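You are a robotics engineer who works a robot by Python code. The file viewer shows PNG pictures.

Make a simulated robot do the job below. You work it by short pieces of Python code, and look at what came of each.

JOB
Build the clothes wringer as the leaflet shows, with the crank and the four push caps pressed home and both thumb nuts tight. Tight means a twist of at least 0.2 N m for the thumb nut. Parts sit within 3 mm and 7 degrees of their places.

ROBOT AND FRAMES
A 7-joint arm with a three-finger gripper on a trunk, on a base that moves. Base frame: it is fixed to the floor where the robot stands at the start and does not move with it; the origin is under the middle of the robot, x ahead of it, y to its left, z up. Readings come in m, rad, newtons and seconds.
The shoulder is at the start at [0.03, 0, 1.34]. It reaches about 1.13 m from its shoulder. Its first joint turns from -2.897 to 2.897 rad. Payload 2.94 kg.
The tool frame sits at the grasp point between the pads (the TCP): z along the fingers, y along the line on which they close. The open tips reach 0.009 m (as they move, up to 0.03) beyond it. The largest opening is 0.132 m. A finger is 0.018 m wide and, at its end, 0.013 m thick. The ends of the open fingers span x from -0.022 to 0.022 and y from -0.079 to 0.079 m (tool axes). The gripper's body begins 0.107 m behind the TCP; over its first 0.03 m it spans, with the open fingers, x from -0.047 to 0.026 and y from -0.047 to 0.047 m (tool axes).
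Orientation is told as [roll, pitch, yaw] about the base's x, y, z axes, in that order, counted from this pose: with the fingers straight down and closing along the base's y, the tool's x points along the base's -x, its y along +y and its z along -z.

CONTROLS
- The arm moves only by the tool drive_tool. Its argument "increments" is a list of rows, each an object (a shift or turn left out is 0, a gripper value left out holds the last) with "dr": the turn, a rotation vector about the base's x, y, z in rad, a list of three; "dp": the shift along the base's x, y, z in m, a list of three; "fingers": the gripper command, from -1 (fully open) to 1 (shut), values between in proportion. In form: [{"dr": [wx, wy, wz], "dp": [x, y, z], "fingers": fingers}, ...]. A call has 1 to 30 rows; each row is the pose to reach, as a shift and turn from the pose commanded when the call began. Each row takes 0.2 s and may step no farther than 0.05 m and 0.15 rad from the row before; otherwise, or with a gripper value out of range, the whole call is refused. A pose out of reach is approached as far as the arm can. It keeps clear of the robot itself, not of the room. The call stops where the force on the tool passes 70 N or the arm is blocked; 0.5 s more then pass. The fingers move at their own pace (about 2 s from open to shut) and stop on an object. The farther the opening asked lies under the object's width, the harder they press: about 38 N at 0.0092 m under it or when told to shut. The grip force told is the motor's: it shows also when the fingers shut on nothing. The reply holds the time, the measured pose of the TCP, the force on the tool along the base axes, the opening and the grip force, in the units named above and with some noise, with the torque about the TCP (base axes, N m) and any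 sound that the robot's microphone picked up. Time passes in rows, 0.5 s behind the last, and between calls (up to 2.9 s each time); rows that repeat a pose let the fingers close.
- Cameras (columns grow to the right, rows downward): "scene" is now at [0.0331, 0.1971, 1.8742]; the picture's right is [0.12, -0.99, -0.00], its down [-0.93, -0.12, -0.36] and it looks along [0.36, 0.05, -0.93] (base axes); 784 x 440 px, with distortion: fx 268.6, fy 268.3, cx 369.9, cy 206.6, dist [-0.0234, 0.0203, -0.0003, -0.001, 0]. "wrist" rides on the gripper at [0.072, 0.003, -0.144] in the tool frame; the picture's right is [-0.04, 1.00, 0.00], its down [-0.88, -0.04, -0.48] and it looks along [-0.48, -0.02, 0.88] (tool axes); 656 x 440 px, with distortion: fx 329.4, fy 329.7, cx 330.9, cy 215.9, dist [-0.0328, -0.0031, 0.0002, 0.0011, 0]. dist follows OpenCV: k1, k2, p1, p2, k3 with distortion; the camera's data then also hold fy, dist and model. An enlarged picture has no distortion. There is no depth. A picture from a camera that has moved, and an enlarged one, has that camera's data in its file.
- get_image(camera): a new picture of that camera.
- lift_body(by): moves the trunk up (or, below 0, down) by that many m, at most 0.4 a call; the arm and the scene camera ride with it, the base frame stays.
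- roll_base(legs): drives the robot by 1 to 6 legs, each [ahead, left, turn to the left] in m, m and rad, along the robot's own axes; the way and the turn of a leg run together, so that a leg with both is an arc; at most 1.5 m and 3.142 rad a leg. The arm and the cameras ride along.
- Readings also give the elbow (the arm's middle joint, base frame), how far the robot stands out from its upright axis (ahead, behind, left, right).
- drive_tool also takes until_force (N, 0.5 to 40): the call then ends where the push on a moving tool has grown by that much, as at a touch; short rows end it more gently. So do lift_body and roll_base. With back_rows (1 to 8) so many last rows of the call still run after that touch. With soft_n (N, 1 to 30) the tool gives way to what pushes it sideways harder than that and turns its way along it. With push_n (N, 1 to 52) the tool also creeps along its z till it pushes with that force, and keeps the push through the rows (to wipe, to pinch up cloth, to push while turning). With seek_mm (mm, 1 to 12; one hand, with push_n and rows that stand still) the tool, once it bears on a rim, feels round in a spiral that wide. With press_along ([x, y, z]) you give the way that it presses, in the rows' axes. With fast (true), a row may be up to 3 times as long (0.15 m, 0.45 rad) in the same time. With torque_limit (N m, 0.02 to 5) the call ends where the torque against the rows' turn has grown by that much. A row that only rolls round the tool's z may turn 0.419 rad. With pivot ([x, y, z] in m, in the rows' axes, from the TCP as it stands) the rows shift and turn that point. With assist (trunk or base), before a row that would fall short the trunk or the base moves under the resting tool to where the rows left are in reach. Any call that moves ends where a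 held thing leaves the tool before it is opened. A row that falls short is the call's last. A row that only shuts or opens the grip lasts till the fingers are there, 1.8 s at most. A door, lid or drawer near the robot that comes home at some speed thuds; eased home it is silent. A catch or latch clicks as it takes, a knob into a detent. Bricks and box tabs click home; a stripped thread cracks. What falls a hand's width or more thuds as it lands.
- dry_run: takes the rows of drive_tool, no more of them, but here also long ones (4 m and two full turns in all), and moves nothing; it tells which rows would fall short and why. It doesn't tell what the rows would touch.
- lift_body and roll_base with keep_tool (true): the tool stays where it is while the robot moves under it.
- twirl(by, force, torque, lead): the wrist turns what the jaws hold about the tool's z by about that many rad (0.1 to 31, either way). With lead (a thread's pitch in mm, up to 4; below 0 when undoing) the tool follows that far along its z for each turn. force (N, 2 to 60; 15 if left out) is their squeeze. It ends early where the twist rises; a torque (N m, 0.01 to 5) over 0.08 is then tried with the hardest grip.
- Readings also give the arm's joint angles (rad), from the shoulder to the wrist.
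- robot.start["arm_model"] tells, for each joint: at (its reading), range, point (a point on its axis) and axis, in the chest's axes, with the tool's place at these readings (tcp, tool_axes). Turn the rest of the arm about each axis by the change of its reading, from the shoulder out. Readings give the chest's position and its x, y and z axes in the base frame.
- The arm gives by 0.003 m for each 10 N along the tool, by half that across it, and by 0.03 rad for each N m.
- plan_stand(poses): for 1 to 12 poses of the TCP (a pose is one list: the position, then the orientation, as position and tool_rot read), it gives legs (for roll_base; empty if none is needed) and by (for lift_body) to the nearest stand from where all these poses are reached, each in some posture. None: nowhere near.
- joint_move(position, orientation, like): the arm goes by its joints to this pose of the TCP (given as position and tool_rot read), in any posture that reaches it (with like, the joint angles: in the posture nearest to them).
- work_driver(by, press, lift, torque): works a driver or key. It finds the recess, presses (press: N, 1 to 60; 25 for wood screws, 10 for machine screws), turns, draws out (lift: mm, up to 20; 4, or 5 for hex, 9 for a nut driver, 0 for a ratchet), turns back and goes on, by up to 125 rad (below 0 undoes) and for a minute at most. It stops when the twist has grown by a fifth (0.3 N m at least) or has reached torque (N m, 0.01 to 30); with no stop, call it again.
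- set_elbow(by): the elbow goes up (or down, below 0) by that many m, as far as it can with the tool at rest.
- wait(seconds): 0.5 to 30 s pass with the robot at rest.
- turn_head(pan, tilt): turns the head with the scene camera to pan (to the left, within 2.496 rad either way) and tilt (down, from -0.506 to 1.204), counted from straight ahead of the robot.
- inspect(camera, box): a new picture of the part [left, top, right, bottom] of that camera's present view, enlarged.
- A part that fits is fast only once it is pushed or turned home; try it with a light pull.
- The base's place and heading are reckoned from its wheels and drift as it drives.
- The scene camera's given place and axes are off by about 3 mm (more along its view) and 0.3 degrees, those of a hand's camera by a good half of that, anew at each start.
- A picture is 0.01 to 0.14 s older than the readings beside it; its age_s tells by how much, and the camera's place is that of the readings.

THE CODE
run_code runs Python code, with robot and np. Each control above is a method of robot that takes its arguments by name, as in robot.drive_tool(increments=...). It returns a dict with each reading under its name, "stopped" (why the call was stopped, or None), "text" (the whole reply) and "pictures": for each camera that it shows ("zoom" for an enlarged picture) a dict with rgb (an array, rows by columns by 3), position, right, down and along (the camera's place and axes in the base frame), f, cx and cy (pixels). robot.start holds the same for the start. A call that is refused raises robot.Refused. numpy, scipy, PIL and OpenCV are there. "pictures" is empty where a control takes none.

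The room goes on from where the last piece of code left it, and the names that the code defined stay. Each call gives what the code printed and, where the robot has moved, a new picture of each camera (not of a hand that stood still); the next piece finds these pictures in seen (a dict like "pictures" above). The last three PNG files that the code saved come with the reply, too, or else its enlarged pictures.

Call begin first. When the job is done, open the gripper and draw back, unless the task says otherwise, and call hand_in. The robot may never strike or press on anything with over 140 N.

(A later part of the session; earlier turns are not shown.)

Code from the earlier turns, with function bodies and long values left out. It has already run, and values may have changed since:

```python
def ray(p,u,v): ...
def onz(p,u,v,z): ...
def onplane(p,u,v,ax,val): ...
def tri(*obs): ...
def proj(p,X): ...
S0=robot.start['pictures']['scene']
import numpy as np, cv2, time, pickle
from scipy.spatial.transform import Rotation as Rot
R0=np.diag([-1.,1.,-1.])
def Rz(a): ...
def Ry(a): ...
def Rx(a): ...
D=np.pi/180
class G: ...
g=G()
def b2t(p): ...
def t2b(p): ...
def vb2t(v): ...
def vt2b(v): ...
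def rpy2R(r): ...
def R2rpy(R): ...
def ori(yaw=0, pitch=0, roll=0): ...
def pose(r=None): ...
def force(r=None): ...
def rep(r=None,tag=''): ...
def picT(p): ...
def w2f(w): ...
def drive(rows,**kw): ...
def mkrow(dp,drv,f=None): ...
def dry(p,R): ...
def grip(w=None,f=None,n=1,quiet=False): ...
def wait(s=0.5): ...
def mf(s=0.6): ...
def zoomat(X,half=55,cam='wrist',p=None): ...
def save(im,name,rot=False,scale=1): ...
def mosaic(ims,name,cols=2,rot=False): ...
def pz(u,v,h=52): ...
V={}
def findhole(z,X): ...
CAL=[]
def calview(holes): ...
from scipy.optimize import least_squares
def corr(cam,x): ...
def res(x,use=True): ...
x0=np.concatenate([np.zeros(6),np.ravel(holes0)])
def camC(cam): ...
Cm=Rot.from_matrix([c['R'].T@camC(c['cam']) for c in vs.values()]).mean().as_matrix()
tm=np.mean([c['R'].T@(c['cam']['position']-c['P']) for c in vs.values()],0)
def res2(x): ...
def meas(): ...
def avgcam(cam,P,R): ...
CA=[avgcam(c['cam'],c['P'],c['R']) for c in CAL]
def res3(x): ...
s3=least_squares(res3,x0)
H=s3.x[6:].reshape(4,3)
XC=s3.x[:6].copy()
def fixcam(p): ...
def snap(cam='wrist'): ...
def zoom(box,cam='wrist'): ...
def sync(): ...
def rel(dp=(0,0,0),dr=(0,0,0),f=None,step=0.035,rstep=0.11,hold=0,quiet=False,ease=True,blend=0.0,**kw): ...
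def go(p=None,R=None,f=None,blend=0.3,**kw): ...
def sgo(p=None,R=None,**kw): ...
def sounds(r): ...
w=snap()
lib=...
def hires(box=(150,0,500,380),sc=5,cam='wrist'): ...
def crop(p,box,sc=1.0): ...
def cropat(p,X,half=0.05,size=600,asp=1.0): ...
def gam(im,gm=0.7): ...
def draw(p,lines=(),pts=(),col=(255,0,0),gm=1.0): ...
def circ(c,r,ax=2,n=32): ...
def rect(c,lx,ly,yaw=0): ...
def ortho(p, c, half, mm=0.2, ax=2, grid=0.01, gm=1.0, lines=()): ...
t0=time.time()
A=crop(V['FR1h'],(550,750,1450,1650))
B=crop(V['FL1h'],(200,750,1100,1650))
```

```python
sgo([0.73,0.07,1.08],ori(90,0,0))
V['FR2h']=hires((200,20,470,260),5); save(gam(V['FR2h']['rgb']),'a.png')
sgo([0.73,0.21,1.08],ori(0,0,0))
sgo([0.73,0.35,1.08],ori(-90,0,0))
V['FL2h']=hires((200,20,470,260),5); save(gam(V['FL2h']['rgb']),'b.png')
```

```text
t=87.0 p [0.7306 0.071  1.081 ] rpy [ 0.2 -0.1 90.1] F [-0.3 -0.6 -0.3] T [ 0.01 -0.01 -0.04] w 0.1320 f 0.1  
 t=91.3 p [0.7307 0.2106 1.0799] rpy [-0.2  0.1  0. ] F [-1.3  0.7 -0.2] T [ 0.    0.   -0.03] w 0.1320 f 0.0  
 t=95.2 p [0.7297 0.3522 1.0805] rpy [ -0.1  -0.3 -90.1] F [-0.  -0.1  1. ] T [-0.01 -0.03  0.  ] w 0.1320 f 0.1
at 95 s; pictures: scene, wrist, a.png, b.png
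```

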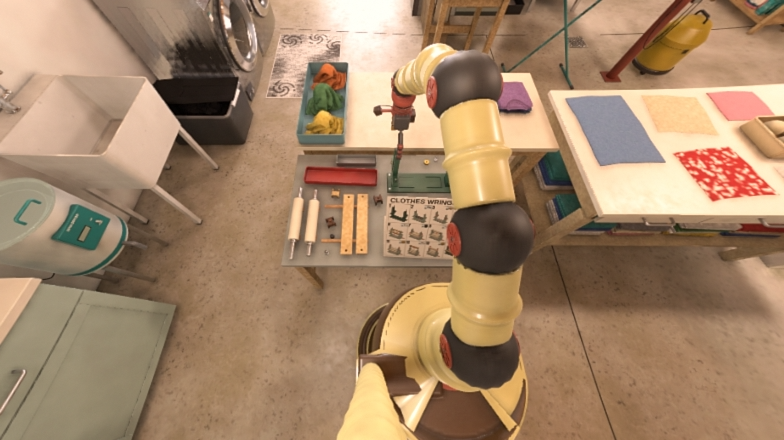

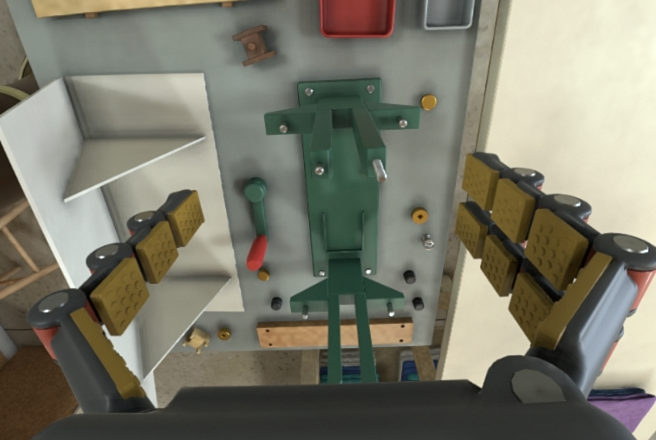

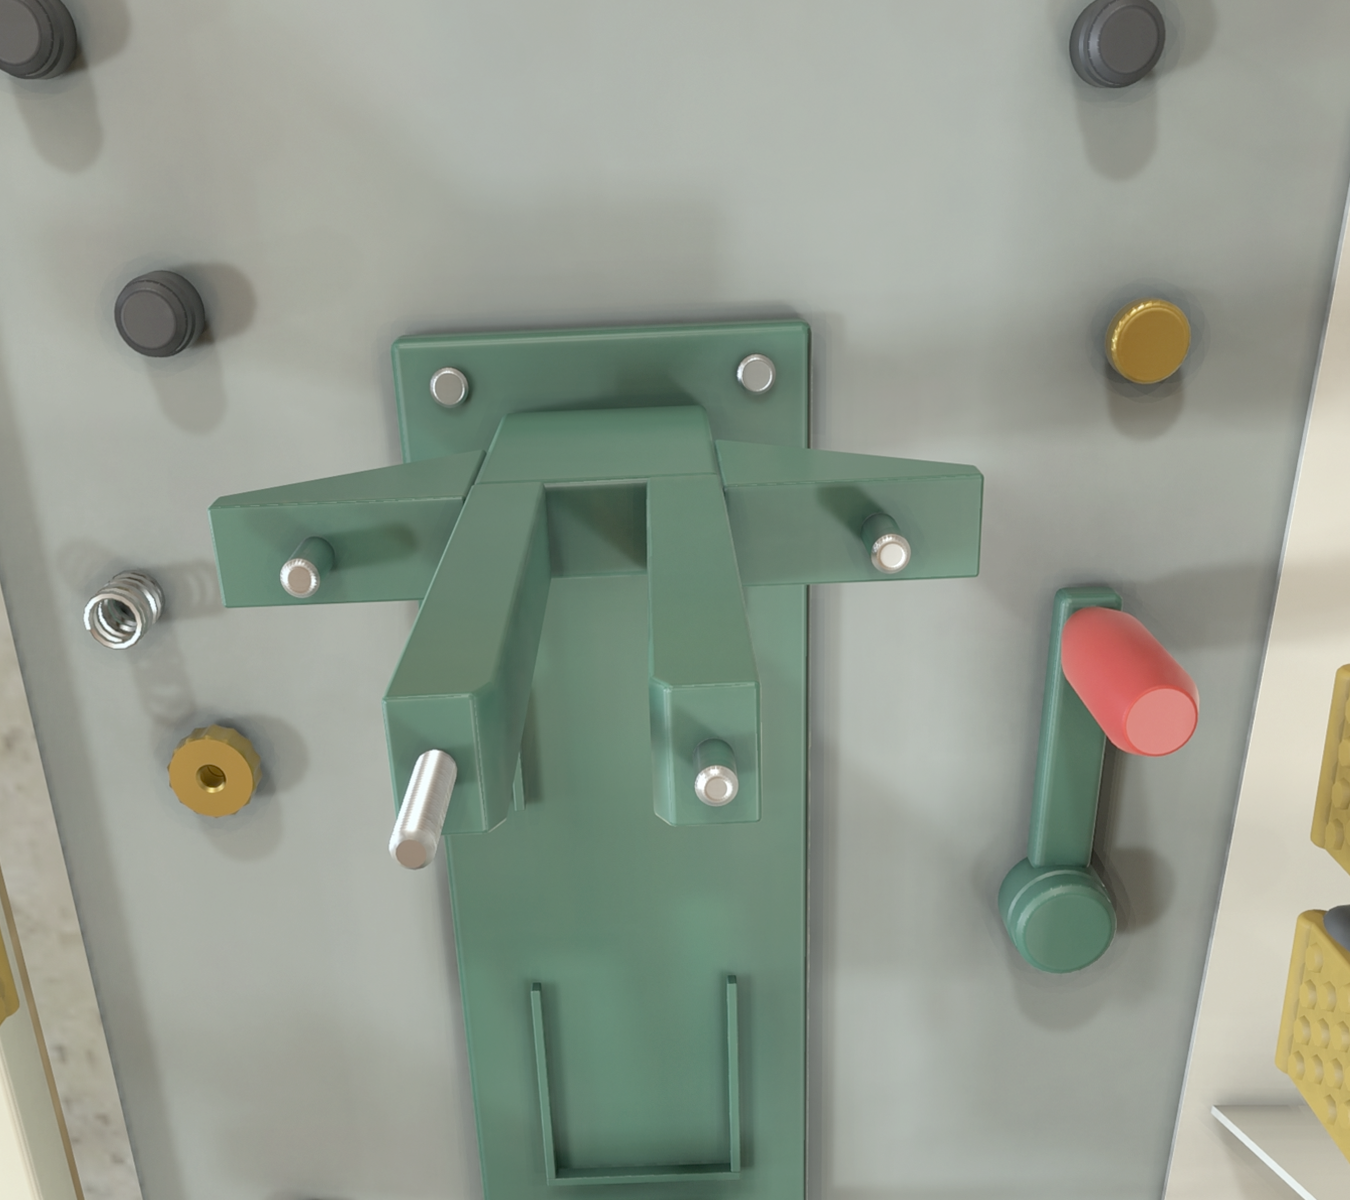

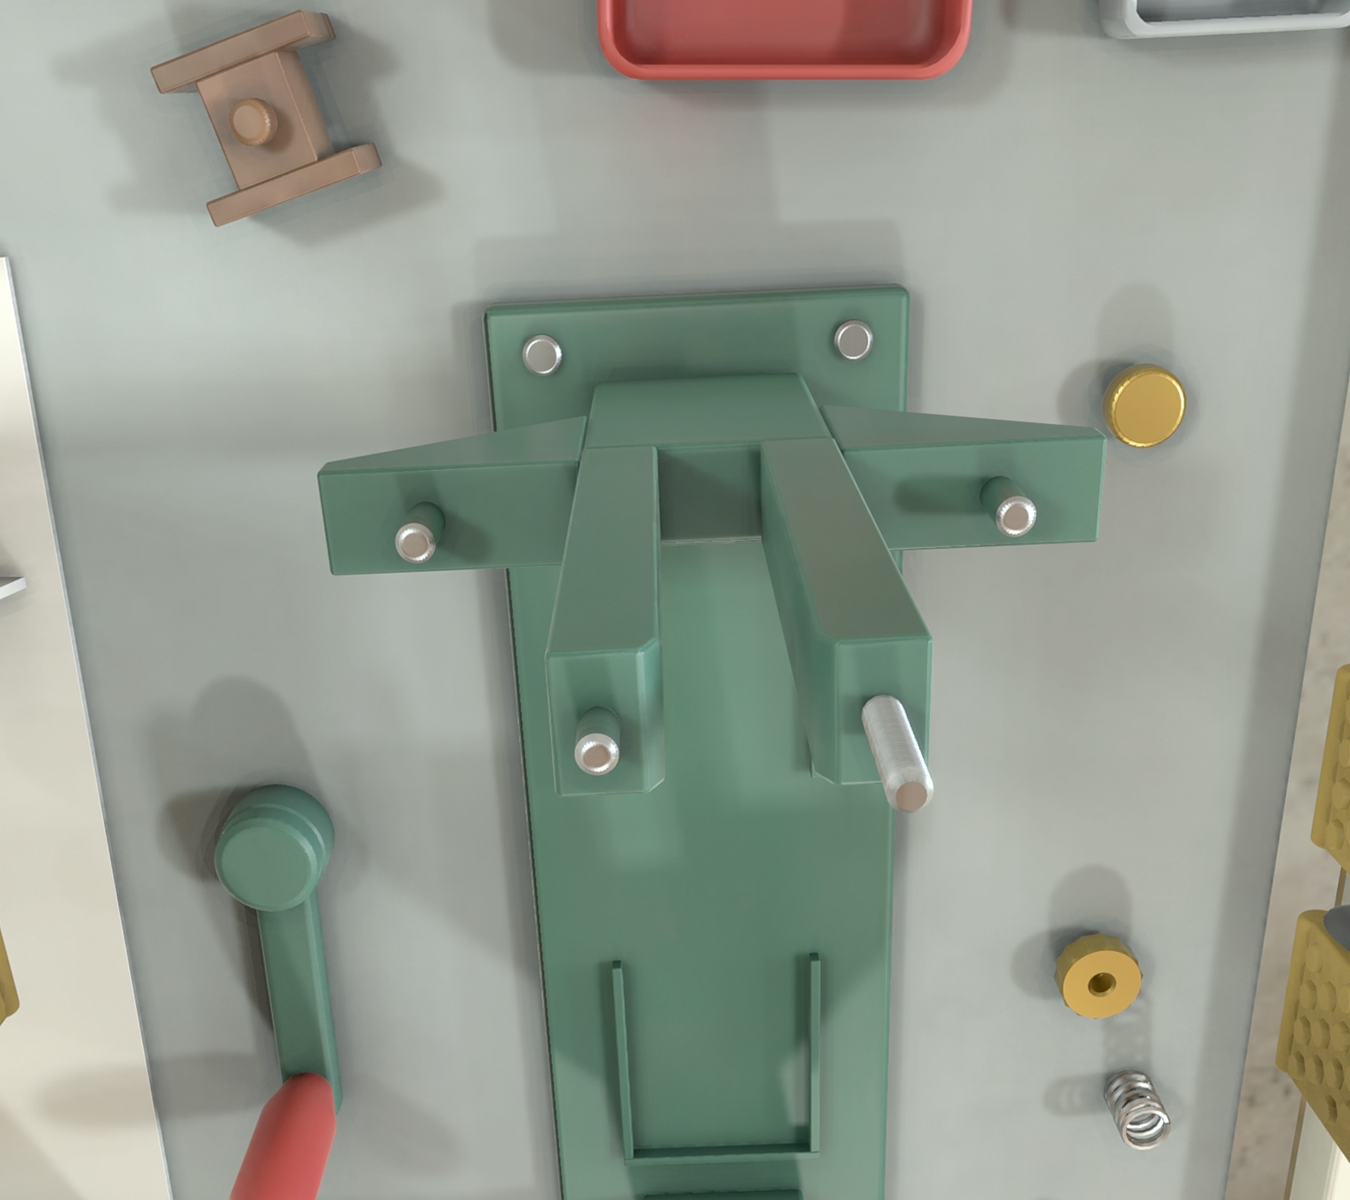

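```python
R2=V['FR2h']; L2=V['FL2h']
pts={
'R front pin':((A,172,402),(R2,891,555)),
'R rear pin':((A,682,382),(R2,299,580)),
'R dowel':((A,339,762),(R2,716,789)),
'R stud':((A,588,833),(R2,411,853)),
'R fpost top inner-front':((A,299,668),(R2,759,821)),
'R fpost top outer-front':((A,304,758),(R2,757,683)),
'R rpost top inner-rear':((A,604,655),(R2,392,834)),
'R rpost top outer-rear':((A,603,748),(R2,385,700)),
'R fpost chamfer inner':((A,370,664),(R2,675,825)),
'R rpost chamfer inner':((A,532,658),(R2,488,830)),
'R slot floor inner-front':((A,375,292),(R2,649,573)),
'R slot floor inner-rear':((A,467,289),(R2,551,577)),
'R slot floor outer-front':((A,380,361),(R2,647,482)),
'R slot floor outer-rear':((A,468,358),(R2,544,484)),
'R bracket front inner':((A,89,325),(R2,979,575)),
'R bracket front outer':((A,97,400),(R2,982,475)),
'R bracket rear inner':((A,759,298),(R2,225,607)),
'R bracket rear outer':((A,755,374),(R2,210,509)),
'L front pin':((B,719,419),(L2,415,544)),
'L rear pin':((B,215,437),(L2,1016,516)),
'L dowel':((B,572,796),(L2,596,756)),
'L stud':((B,332,885),(L2,911,796)),
'L fpost top inner-front':((B,607,699),(L2,556,795)),
'L fpost top outer-front':((B,607,790),(L2,548,656)),
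'L rpost top inner-rear':((B,305,710),(L2,926,781)),
'L slot floor inner-front':((B,511,325),(L2,660,541)),
'L slot floor inner-rear':((B,421,328),(L2,763,537)),
'L bracket front inner':((B,799,335),(L2,331,574)),
'L bracket rear inner':((B,136,361),(L2,1100,540)),
'cap far1':((A,785,291),(R2,153,318)),
'cap far2':((A,831,464),(R2,15,35)),
'cap near':((A,23,464),(R2,1124,38)),
'brass far':((B,84,227),(L2,1147,407)),
'nut far':((R2,211,777),(L2,1101,985)),
'spring far':((R2,114,620),(L2,1144,1126)),
'crank hub top':((R2,1064,931),(L2,265,864)),
'dark1 spigot':((B,808,468),(L2,249,121)),
}
PT={}
for k,o in pts.items():
    X,e=tri(*o); PT[k]=X; print('%-26s'%k,np.round(X*1000,1),np.round(e*1000,2))
```

```text
R front pin                [681.2  83.8 892.3] [0.33 0.33]
R rear pin                 [801.3  83.6 892.5] [0.39 0.39]
R dowel                    [ 721.3   83.8 1014. ] [0.29 0.29]
R stud                     [ 761.4   83.6 1032. ] [0.13 0.13]
R fpost top inner-front    [ 714.8   94.2 1001.5] [0.27 0.27]
R fpost top outer-front    [ 714.6   73.2 1001.4] [0.5 0.5]
R rpost top inner-rear     [ 768.5   94.  1001.1] [0.8 0.8]
R rpost top outer-rear     [ 767.9   73.2 1001.7] [0.1 0.1]
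R fpost chamfer inner      [ 727.2   94.3 1001.4] [0.26 0.26]
R rpost chamfer inner      [ 755.1   94.  1001.1] [0.04 0.04]
R slot floor inner-front   [730.3  93.8 859.8] [0.6 0.6]
R slot floor inner-rear    [752.7  93.7 860. ] [0.05 0.05]
R slot floor outer-front   [730.3  74.  859.9] [0.15 0.15]
R slot floor outer-rear    [752.7  73.5 859.4] [0.09 0.09]
R bracket front inner      [659.6  94.3 871.6] [0.03 0.03]
R bracket front outer      [659.5  73.1 872. ] [0.52 0.52]
R bracket rear inner       [822.9  94.  871.9] [0.26 0.26]
R bracket rear outer       [822.9  73.  872.3] [0.15 0.15]
L front pin                [682.4 344.3 891.8] [0.53 0.53]
L rear pin                 [802.7 344.3 891.2] [0.14 0.14]
L dowel                    [ 722.4  344.  1013.2] [0.26 0.26]
L stud                     [ 762.5  343.9 1031.4] [0. 0.]
L fpost top inner-front    [ 715.5  333.5 1000.8] [0.26 0.26]
L fpost top outer-front    [ 715.9  354.5 1001.2] [0.17 0.17]
L rpost top inner-rear     [ 769.1  333.4 1001. ] [0.08 0.08]
L slot floor inner-front   [731.2 334.6 859. ] [0.33 0.33]
L slot floor inner-rear    [754.  334.4 859. ] [0.31 0.31]
L bracket front inner      [660.5 333.8 871.4] [0.66 0.66]
L bracket rear inner       [824.3 333.8 871.7] [0.42 0.42]
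cap far1                   [854.7  45.  776.5] [0.02 0.02]
cap far2                   [874.5 -18.3 778.3] [0.43 0.43]
cap near                   [612.8  -6.7 776.4] [0.61 0.61]
brass far                  [860.  342.3 771.8] [0.16 0.16]
nut far                    [861.7 169.8 775.2] [0.06 0.06]
spring far                 [878.3 120.6 781.8] [0.07 0.07]
crank hub top              [610.9 226.9 784.3] [0.64 0.64]
dark1 spigot               [642.1 419.7 801.2] [1.18 1.18]
at 95 s; pictures: none, as the robot has not moved
```

```python
def reframe(neworg_T,dpsi):
    o=np.array(neworg_T,float); M=Rz(-dpsi)
    g.org=t2b(o); g.psi+=dpsi
    def tp(p):
        p['position']=M@(p['position']-o)
        for k in('right','down','along'): p[k]=M@p[k]
        if 'P' in p: p['P']=M@(p['P']-o); p['R']=M@p['R']
    for p in V.values(): tp(p)
    for k in PT: PT[k]=M@(PT[k]-o)
    g.cmd=[M@(g.cmd[0]-o),M@g.cmd[1]]
for i in range(4): PT['hole%d'%i]=H[i]
ks=['front pin','rear pin','dowel','stud']
cR=np.mean([PT['R '+k] for k in ks],0); cL=np.mean([PT['L '+k] for k in ks],0)
c=(cR+cL)/2; c[2]=0; dps=-np.arctan2(cL[0]-cR[0],cL[1]-cR[1]); print(c,dps)
reframe(c,dps)
for k in PT: print(k,np.round(PT[k]*1000,1))
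print(b2t(g.last['chest position']))
sgo([-0.10,0.10,1.25],ori(0,0,0))
print(dry([-0.15,0.15,1.40],ori(0,-70,0)))
```

```text
[0.7419 0.2139 0.    ] -0.004573177233595203
R front pin [ -60.1 -130.4  892.3]
R rear pin [  60.  -130.1  892.5]
R dowel [ -19.9 -130.2 1014. ]
R stud [  20.1 -130.2 1032. ]
R fpost top inner-front [ -26.5 -119.9 1001.5]
R fpost top outer-front [ -26.6 -140.9 1001.4]
R rpost top inner-rear [  27.2 -119.8 1001.1]
R rpost top outer-rear [  26.6 -140.6 1001.7]
R fpost chamfer inner [ -14.1 -119.7 1001.4]
R rpost chamfer inner [  13.8 -119.8 1001.1]
R slot floor inner-front [ -11.1 -120.1  859.8]
R slot floor inner-rear [  11.3 -120.2  860. ]
R slot floor outer-front [ -11.  -140.   859.9]
R slot floor outer-rear [  11.5 -140.4  859.4]
R bracket front inner [ -81.8 -120.   871.6]
R bracket front outer [ -81.7 -141.2  872. ]
R bracket rear inner [  81.5 -119.5  871.9]
R bracket rear outer [  81.6 -140.6  872.3]
L front pin [-60.1 130.1 891.8]
L rear pin [ 60.2 130.7 891.2]
L dowel [ -20.1  130.  1013.2]
L stud [  20.   130.  1031.4]
L fpost top inner-front [ -26.9  119.4 1000.8]
L fpost top outer-front [ -26.7  140.5 1001.2]
L rpost top inner-rear [  26.6  119.6 1001. ]
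L slot floor inner-front [-11.2 120.6 859. ]
L slot floor inner-rear [ 11.5 120.5 859. ]
L bracket front inner [-81.9 119.5 871.4]
L bracket rear inner [ 81.9 120.2 871.7]
cap far1 [ 113.6 -168.4  776.5]
cap far2 [ 133.7 -231.6  778.3]
cap near [-128.1 -221.2  776.4]
brass far [117.6 128.9 771.8]
nut far [120.  -43.5 775.2]
spring far [136.8 -92.7 781.8]
crank hub top [-131.    12.4  784.3]
dark1 spigot [-100.7  205.3  801.2]
hole0 [-344.7  276.5  778. ]
hole1 [-347.9  342.4  778. ]
hole2 [-84.6 277.1 778.4]
hole3 [-87.6 342.9 778.3]
[-0.7324  0.0462  1.3544]
 t=99.0 p [-0.0996  0.0991  1.251 ] rpy [ 0.1  0.1 -0.2] F [-0.5  0.7 -0.5] T [-0.01 -0.01 -0.04] w 0.1320 f 0.1  
every row is in reach
at 99 s; pictures: scene, wrist
```

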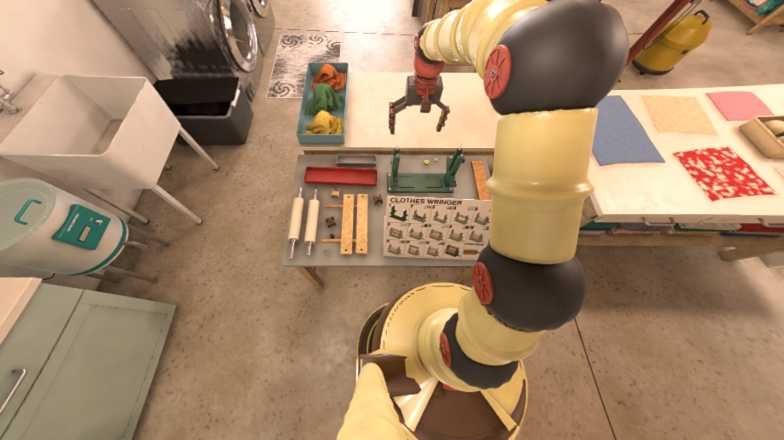

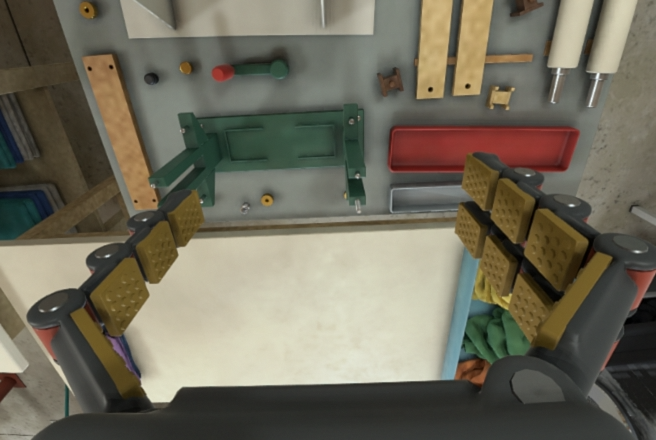

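```python
sgo([-0.10,0.22,1.45],ori(0,-45,0))
s_=snap('scene'); print(s_['position'])
GP={}
ims=[];ims2=[]
for w_ in [0.132,0.08,0.05,0.03,0.015,0.0]:
    grip(w_); wait(0.5)
    P,R=pose()
    z=zoomat(P-R[:,2]*0.04,60,'scene',s_); GP[w_]=(z,snap(),P,R,g.last['gripper_width'])
    L=[[P+R@np.array(a),P+R@np.array(b)] for a,b in [((0,-0.08,0),(0,0.08,0)),((0,0,-0.12),(0,0,0.04)),((0,-0.08,0.03),(0,0.08,0.03))]]
    ims.append(draw(z,L)); ims2.append(draw(GP[w_][1],L))
mosaic(ims,'a.png'); mosaic(ims2,'b.png')
```

```text
t=102.2 p [-0.0992  0.2183  1.4507] rpy [ -0.2 -44.9   0.5] F [ 0.3  0.4 -0.3] T [-0.03 -0.01  0.02] w 0.1320 f 0.1  
[-0.7023  0.2375  1.8938]
 t=102.4 p [-0.0991  0.2184  1.4506] rpy [ -0.2 -44.9   0.5] F [-0.6 -0.   0.7] T [ 0.    0.01 -0.01] w 0.1320 f 0.1  mean force: [-0.22, -0.34, -0.15]
 t=104.3 p [-0.0989  0.2187  1.4505] rpy [ -0.5 -45.    0.3] F [-0.6  0.4  0.3] T [-0.03 -0.03 -0.02] w 0.0800 f 0.0  mean force: [-0.02, 0.17, 0.04]
 t=105.8 p [-0.0997  0.2192  1.4484] rpy [ -0.1 -44.7   0. ] F [-0.8  0.5 -0.7] T [ 0.01 -0.01  0.01] w 0.0501 f 0.1  mean force: [0.05, -0.18, -0.05]
 t=107.3 p [-0.0997  0.2199  1.45  ] rpy [ -0.1 -44.7   0.1] F [-0.2 -0.1  0.3] T [-0.01 -0.01  0.02] w 0.0301 f 0.3  mean force: [-0.03, 0.19, 0.03]
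 t=108.7 p [-0.0996  0.2198  1.4504] rpy [ -0.2 -44.7   0.1] F [ 0.5 -0.1  1. ] T [-0.02  0.02  0.  ] w 0.0153 f 0.1  mean force: [0.29, -0.09, -0.2]
 t=109.9 p [-0.0992  0.2198  1.4496] rpy [ -0.2 -45.1   0.1] F [-0.2  0.5  0.8] T [ 0.03 -0.02 -0.01] w 0.0000 f 17.7  mean force: [-0.17, -0.22, -0.07]
at 110 s; pictures: scene, wrist, a.png, b.png
```

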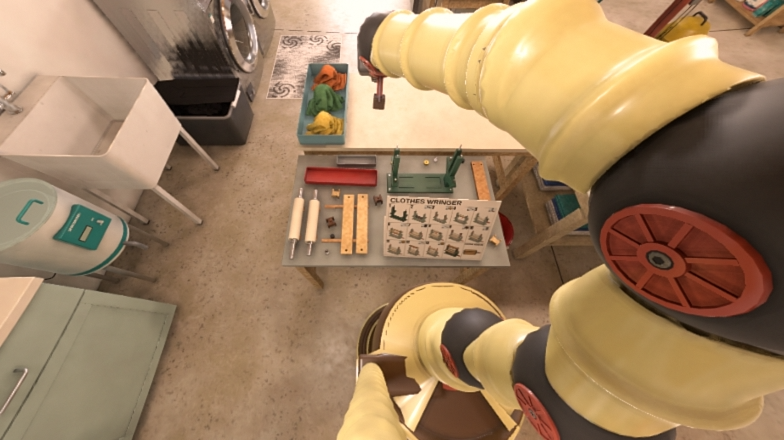

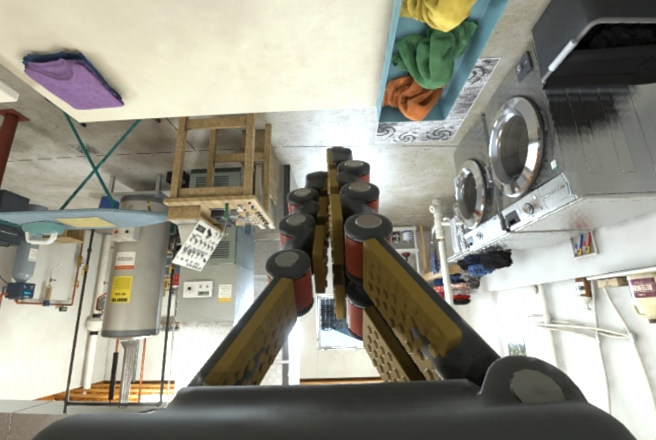

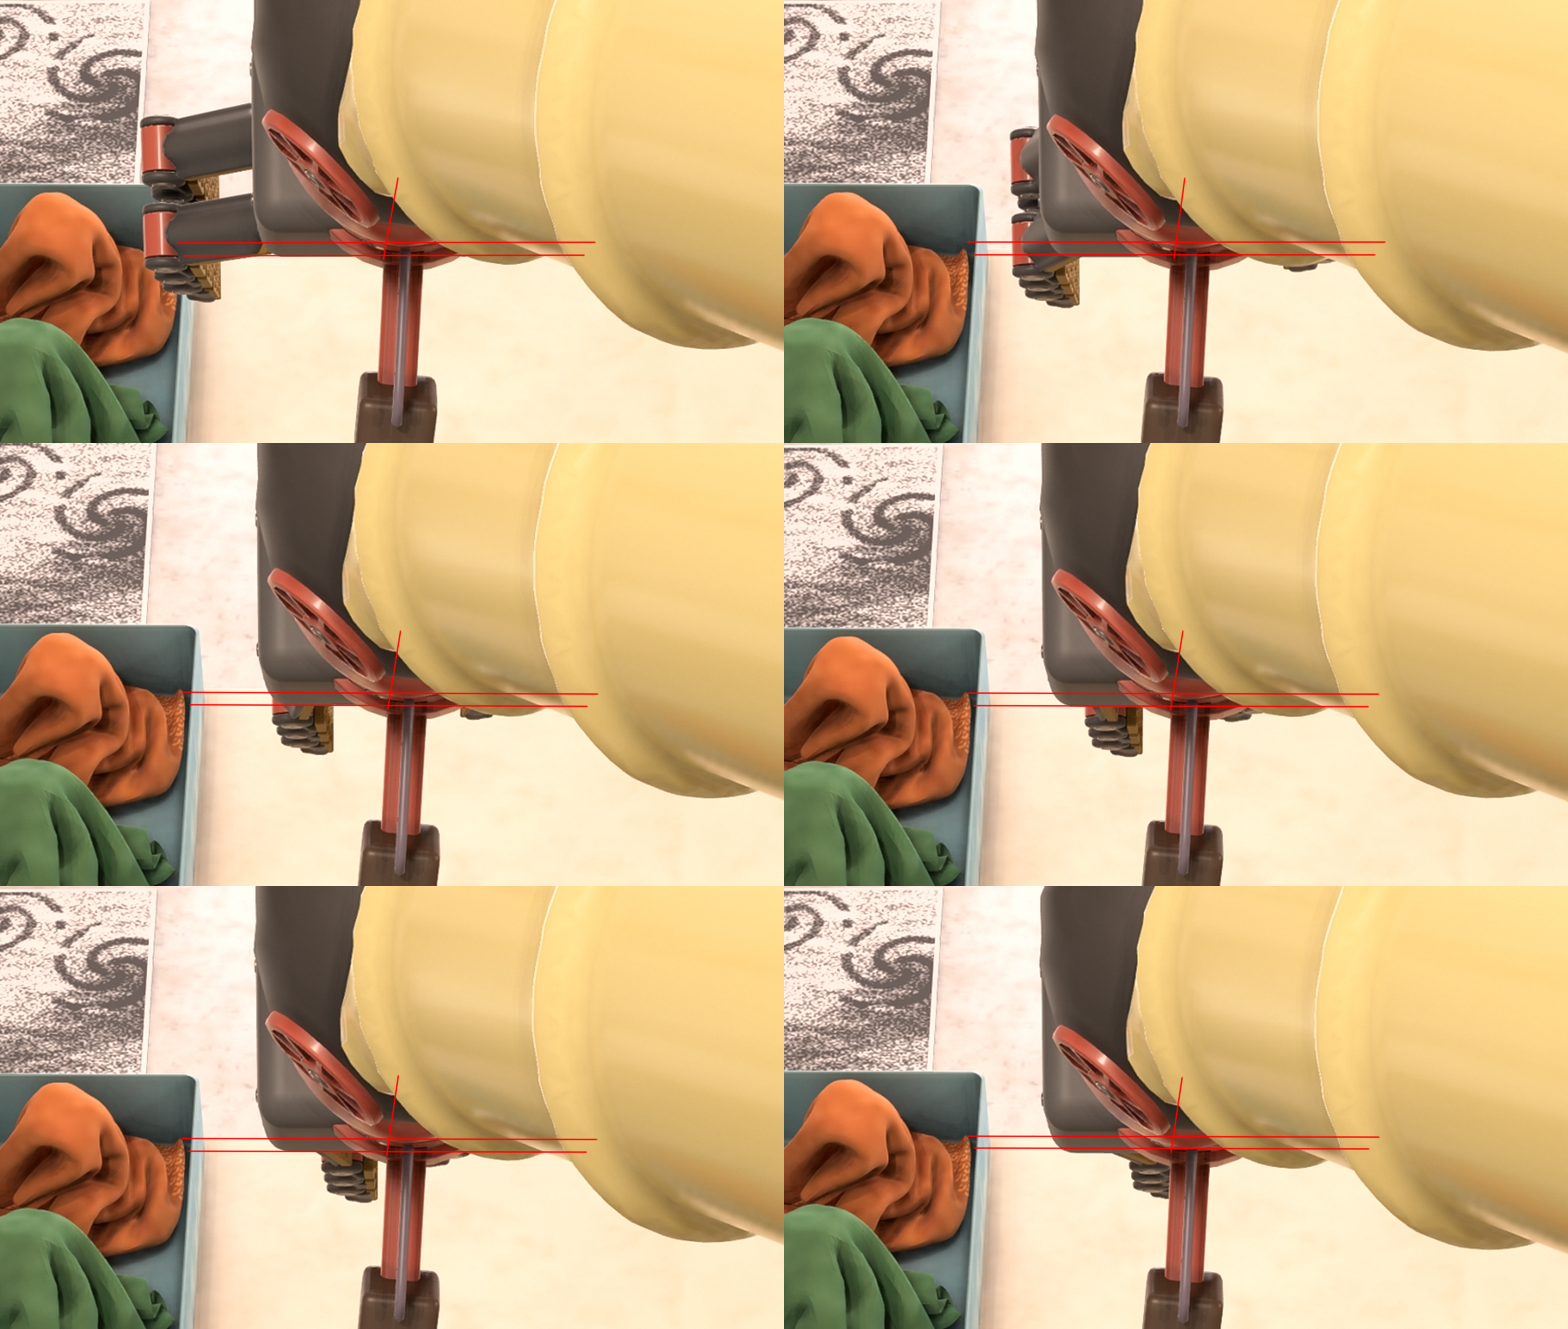

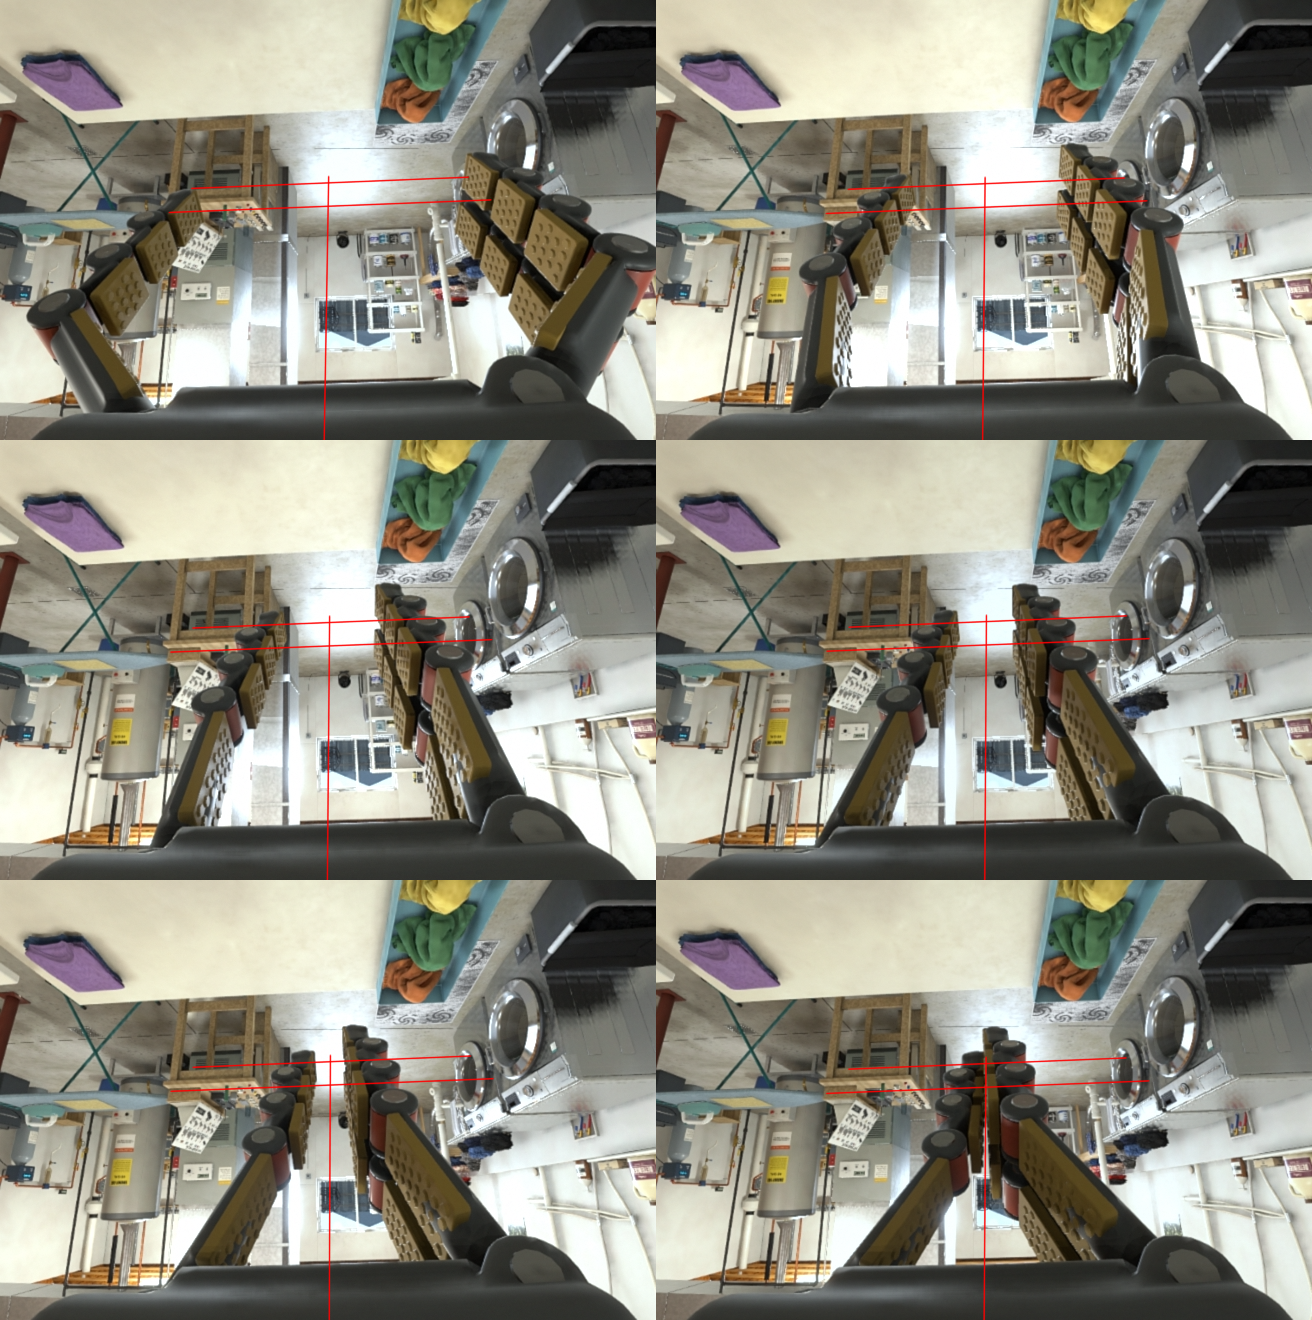

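```python
sgo([-0.22,0.22,1.30],ori(0,0,0))
print(dry([-0.26,0.22,1.30],ori(0,30,0)))
sgo([-0.26,0.22,1.30],ori(0,30,0))
s_=snap('scene')
ims=[]
def toolcam(p):
    # camera in the tool frame, with tool z shown as 'z' (negated so that up is up)
    P,R=pose(); q=dict(p); M=R0@R.T
    q['position']=M@(p['position']-P)
    for k in('right','down','along'): q[k]=M@p[k]
    return q
for w_ in [0.0,0.02,0.05,0.132]:
    grip(w_,quiet=True); wait(0.5)
    P,R=pose()
    z=zoomat(P-R[:,2]*0.06,75,'scene',s_); GP[w_]=(toolcam(z),toolcam(snap()))
    ims.append(ortho(GP[w_][0],[-0.015,0,0.06],(0.10,0.11),mm=0.3,ax=0,grid=0.02))
mosaic(ims,'a.png')
```

```text
t=112.8 p [-0.2198  0.2209  1.3002] rpy [ 0.2  0.1 -0.1] F [-0.  -0.3  0.6] T [-0.02 -0.05  0.  ] w 0.0000 f 30.3  
every row is in reach
 t=114.8 p [-0.2605  0.2206  1.2995] rpy [-0.1 30.  -0.1] F [ 0.  -0.4  0.7] T [ 0.01 -0.03  0.02] w 0.0000 f 30.3
at 121 s; pictures: scene, wrist, a.png
```

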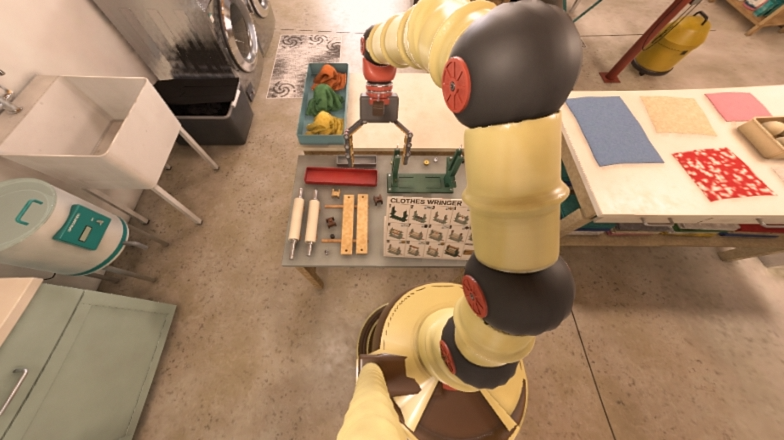

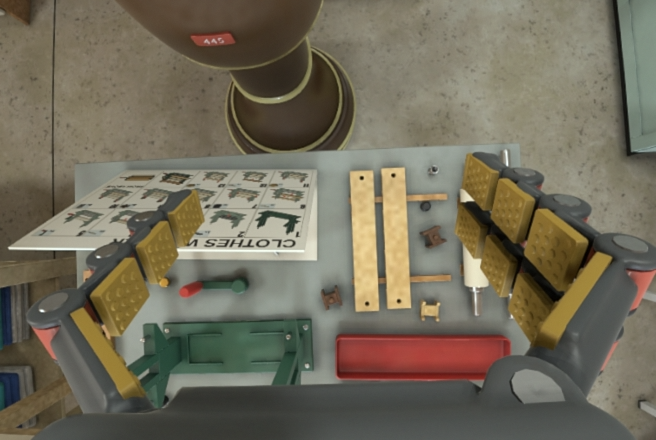

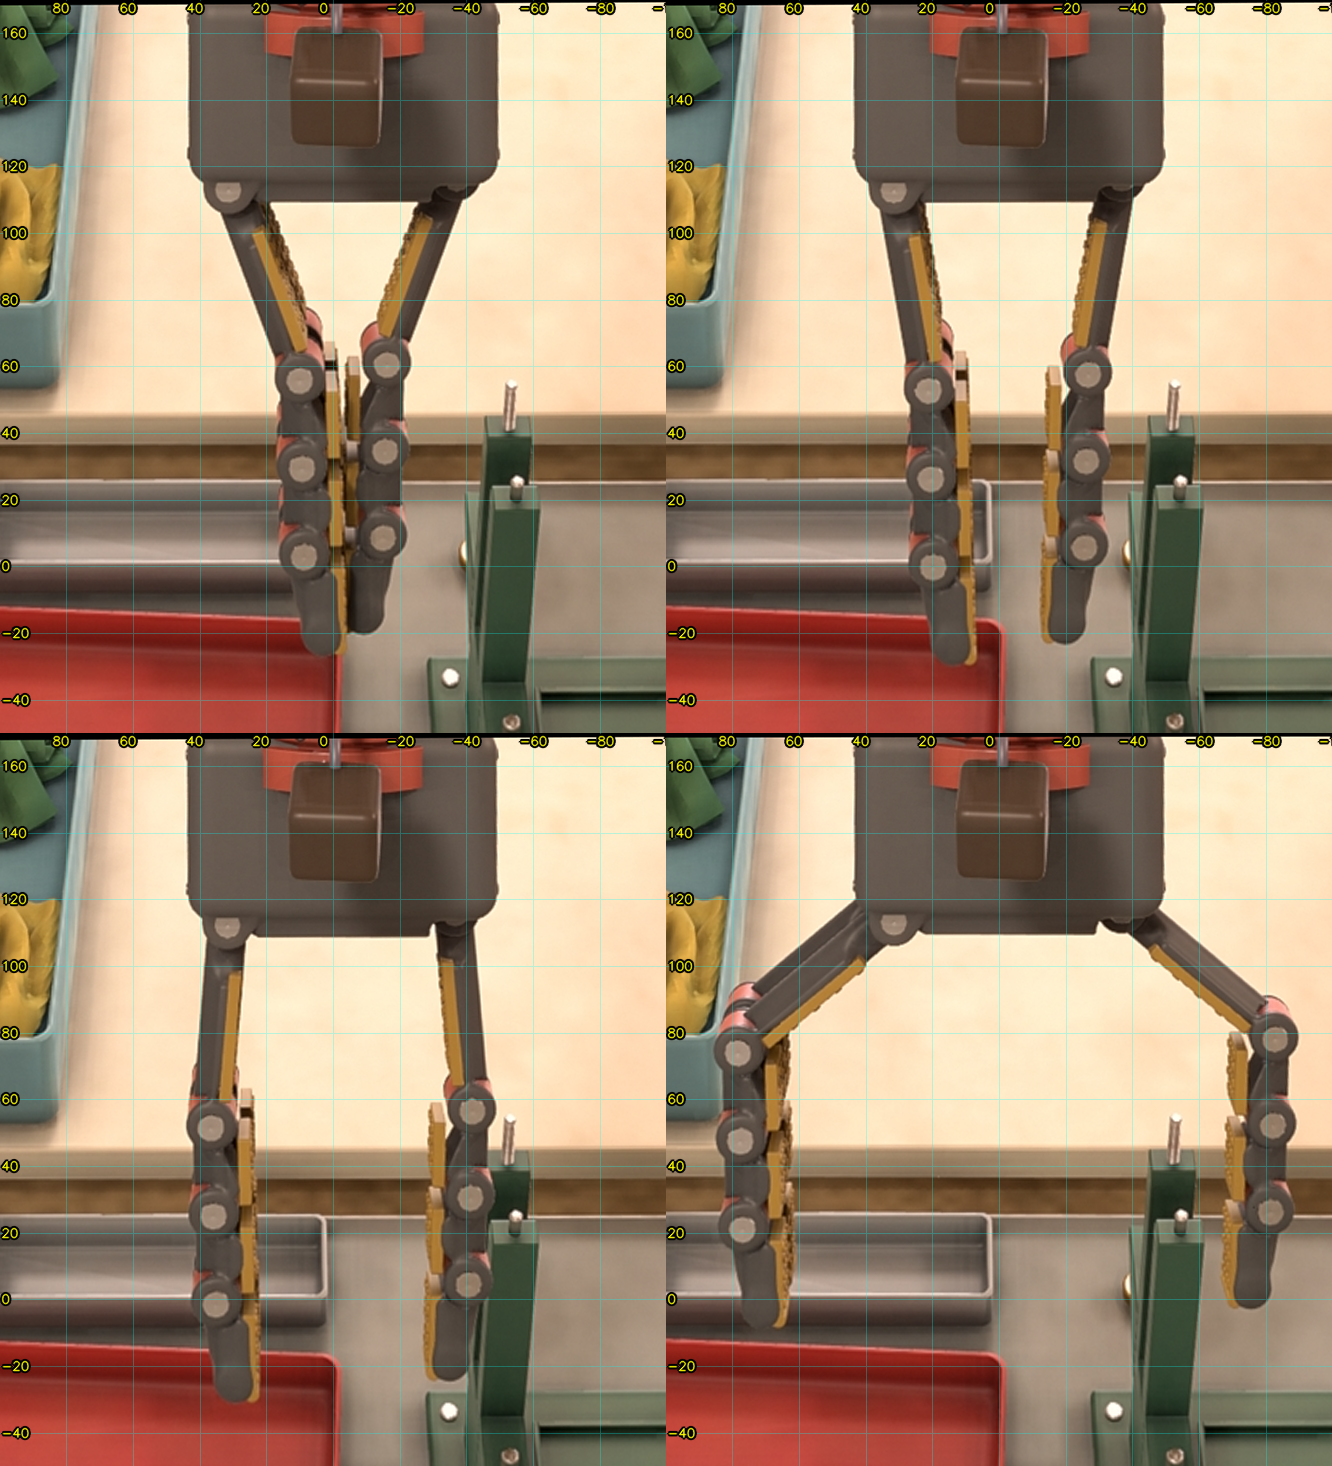

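```python
s_=snap('scene')
for z in (1.05,1.15): print(z,onz(s_,432,282,z),onz(s_,381,330,z))
print('robot',b2t(list(g.last['robot x, y, heading'][:2])+[0]))
print('table edge',onz(s_,282,266,0.76),onz(s_,510,265,0.76),onz(s_,298,154,0.76),onz(s_,490,155,0.76))
S0t=picT(S0)
print('right table',tri((S0t,505,54),(s_,550,91)), 'back table',tri((S0t,491,35),(s_,533,74)), tri((S0t,507,117),(s_,561,148)))
print('leaflet',tri((S0t,430,174),(s_,502,201)),tri((S0t,311,171),(s_,386,196)))
sgo([-0.15,0.15,1.20],ori(0,0,0))
```

```text
1.05 [-0.5333  0.044   1.05  ] [-0.67    0.2042  1.05  ]
1.15 [-0.5529  0.0669  1.15  ] [-0.6735  0.2082  1.15  ]
robot [-0.7419  0.0446  0.    ]
table edge [-0.4123  0.6123  0.76  ] [-0.4041 -0.3666  0.76  ] [0.1831 0.6182 0.76  ] [ 0.184  -0.3962  0.76  ]
right table (array([ 0.5107, -0.7327,  0.8946]), array([0.0013, 0.0013])) back table (array([ 0.6966, -0.711 ,  0.8585]), array([0.0011, 0.0011])) (array([ 0.1025, -0.6477,  0.9172]), array([0.0021, 0.0021]))
leaflet (array([-0.2365, -0.2476,  1.0311]), array([0., 0.])) (array([-0.207 ,  0.1777,  1.0126]), array([0.0007, 0.0007]))
 t=122.7 p [-0.1472  0.1503  1.199 ] rpy [ 0.   0.1 -0.1] F [ 0.7  0.3 -1.3] T [-0.01  0.01  0.02] w 0.1319 f 0.0
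at 123 s; pictures: scene, wrist
```

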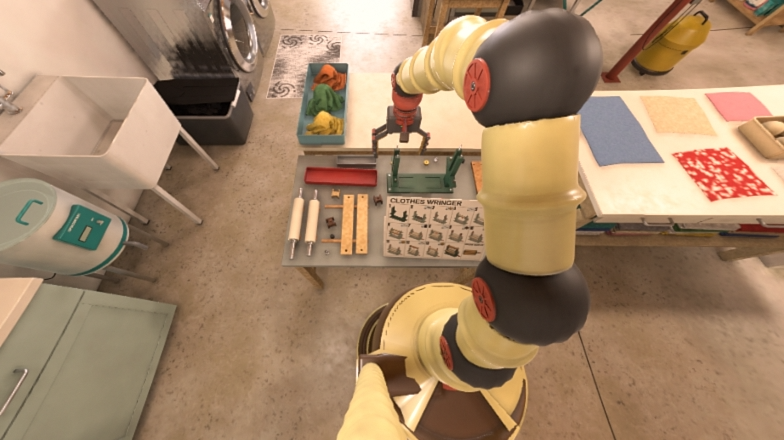

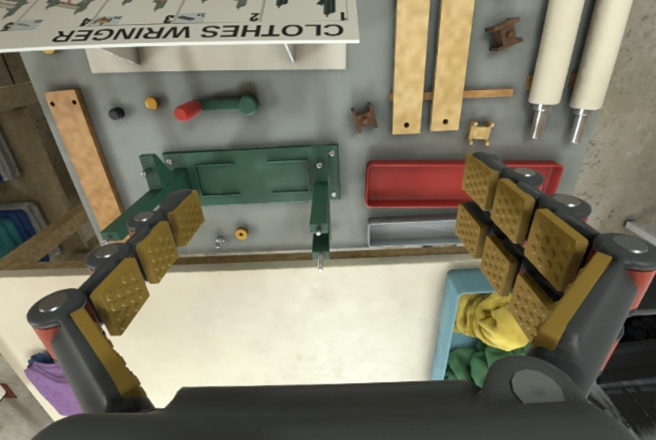

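```python
r=robot.roll_base(legs=[[0.09,0,0]]); g.last=r; rep(); sync(); print(r['robot x, y, heading'])
sgo([-0.01,0.0,1.08],ori(-90,0,0)); wait(0.5)
def chk(names,half=0.012):
    w=snap(); out=[]
    for k in names:
        z=zoomat(PT[k],55,p=w); out.append(cropat(z,PT[k],half,300))
    return out
REF={'R front pin':[-0.060,-0.130,0.892],'R rear pin':[0.060,-0.130,0.892],'R dowel':[-0.020,-0.130,1.0136],'R stud':[0.020,-0.130,1.0317],
     'L front pin':[-0.060,0.130,0.892],'L rear pin':[0.060,0.130,0.892],'L dowel':[-0.020,0.130,1.0136],'L stud':[0.020,0.130,1.0317]}
for k in REF: PT[k]=np.array(REF[k])
Rn=['R '+k for k in ks]; Ln=['L '+k for k in ks]
C1=chk(Rn)
sgo([-0.01,0.14,1.08],ori(-90,0,0)); wait(0.5)
C2=chk(Ln)
mosaic([draw(c,[circ(PT[k],0.003)],[PT[k]]) for c,k in zip(C1+C2,Rn+Ln)],'a.png',cols=4)
```

```text
t=124.6 p [-0.0542  0.1501  1.1984] rpy [ 0.   0.1 -0.1] F [ 0.5  0.1 -0.5] T [-0.01  0.    0.04] w 0.1319 f 0.1  
[0.0533, 0.2722, 0.149]
 t=129.2 p [-0.0109  0.0001  1.0799] rpy [  0.1  -0.1 -90. ] F [ 0.5  0.7 -0.2] T [-0.01  0.   -0.01] w 0.1319 f 0.2  
 t=131.5 p [-0.0089  0.1406  1.0801] rpy [  0.1  -0.2 -90. ] F [ 0.1 -1.1  0. ] T [-0.02  0.02 -0.02] w 0.1319 f 0.1
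at 132 s; pictures: scene, wrist, a.png
```

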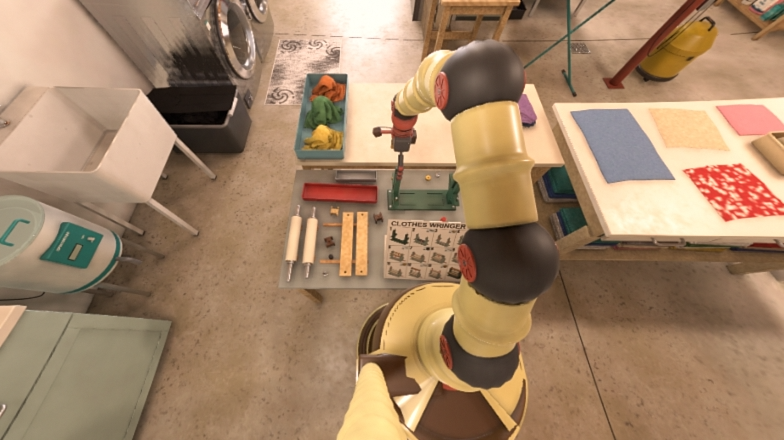

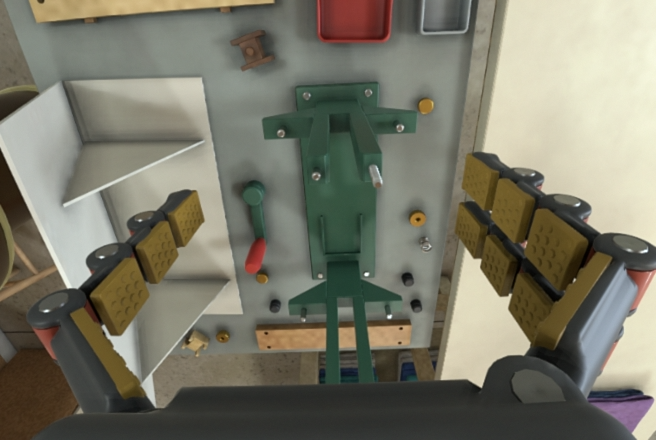

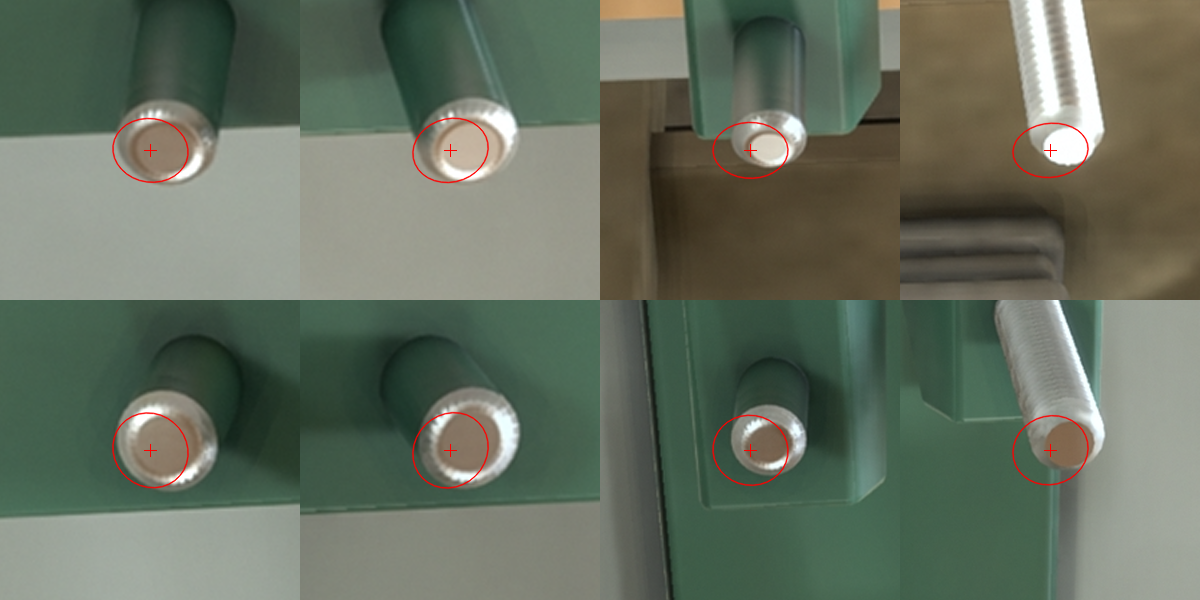

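```python
off=np.mean([onz(c,u,v,PT[k][2])-PT[k] for c,k,(u,v) in zip(C1+C2,Rn+Ln,[(161,150),(169,148),(168,149),(165,146),(165,145),(170,143),(168,143),(168,145)])],0); print(off)
g.org=t2b(off); g.cmd[0]=g.cmd[0]-off
sgo([0.08,0.24,1.08],ori(0,0,0))
sgo([0.12,0.31,0.96],ori(0,0,0)); wait(0.5)
V['T1']=hires((190,100,480,260),4); save(V['T1'],'a.png')
```

```text
[0.0013 0.0003 0.    ]
 t=136.1 p [0.079  0.2406 1.0798] rpy [-0.3  0.2  0.1] F [-0.8 -1.3  0.9] T [ 0.02 -0.    0.03] w 0.1319 f 0.0  
 t=138.0 p [0.1201 0.309  0.9597] rpy [-0.1 -0.1  0. ] F [ 0.3  0.3 -0.2] T [ 0.    0.01 -0.01] w 0.1319 f 0.2
at 138 s; pictures: scene, wrist, a.png
```

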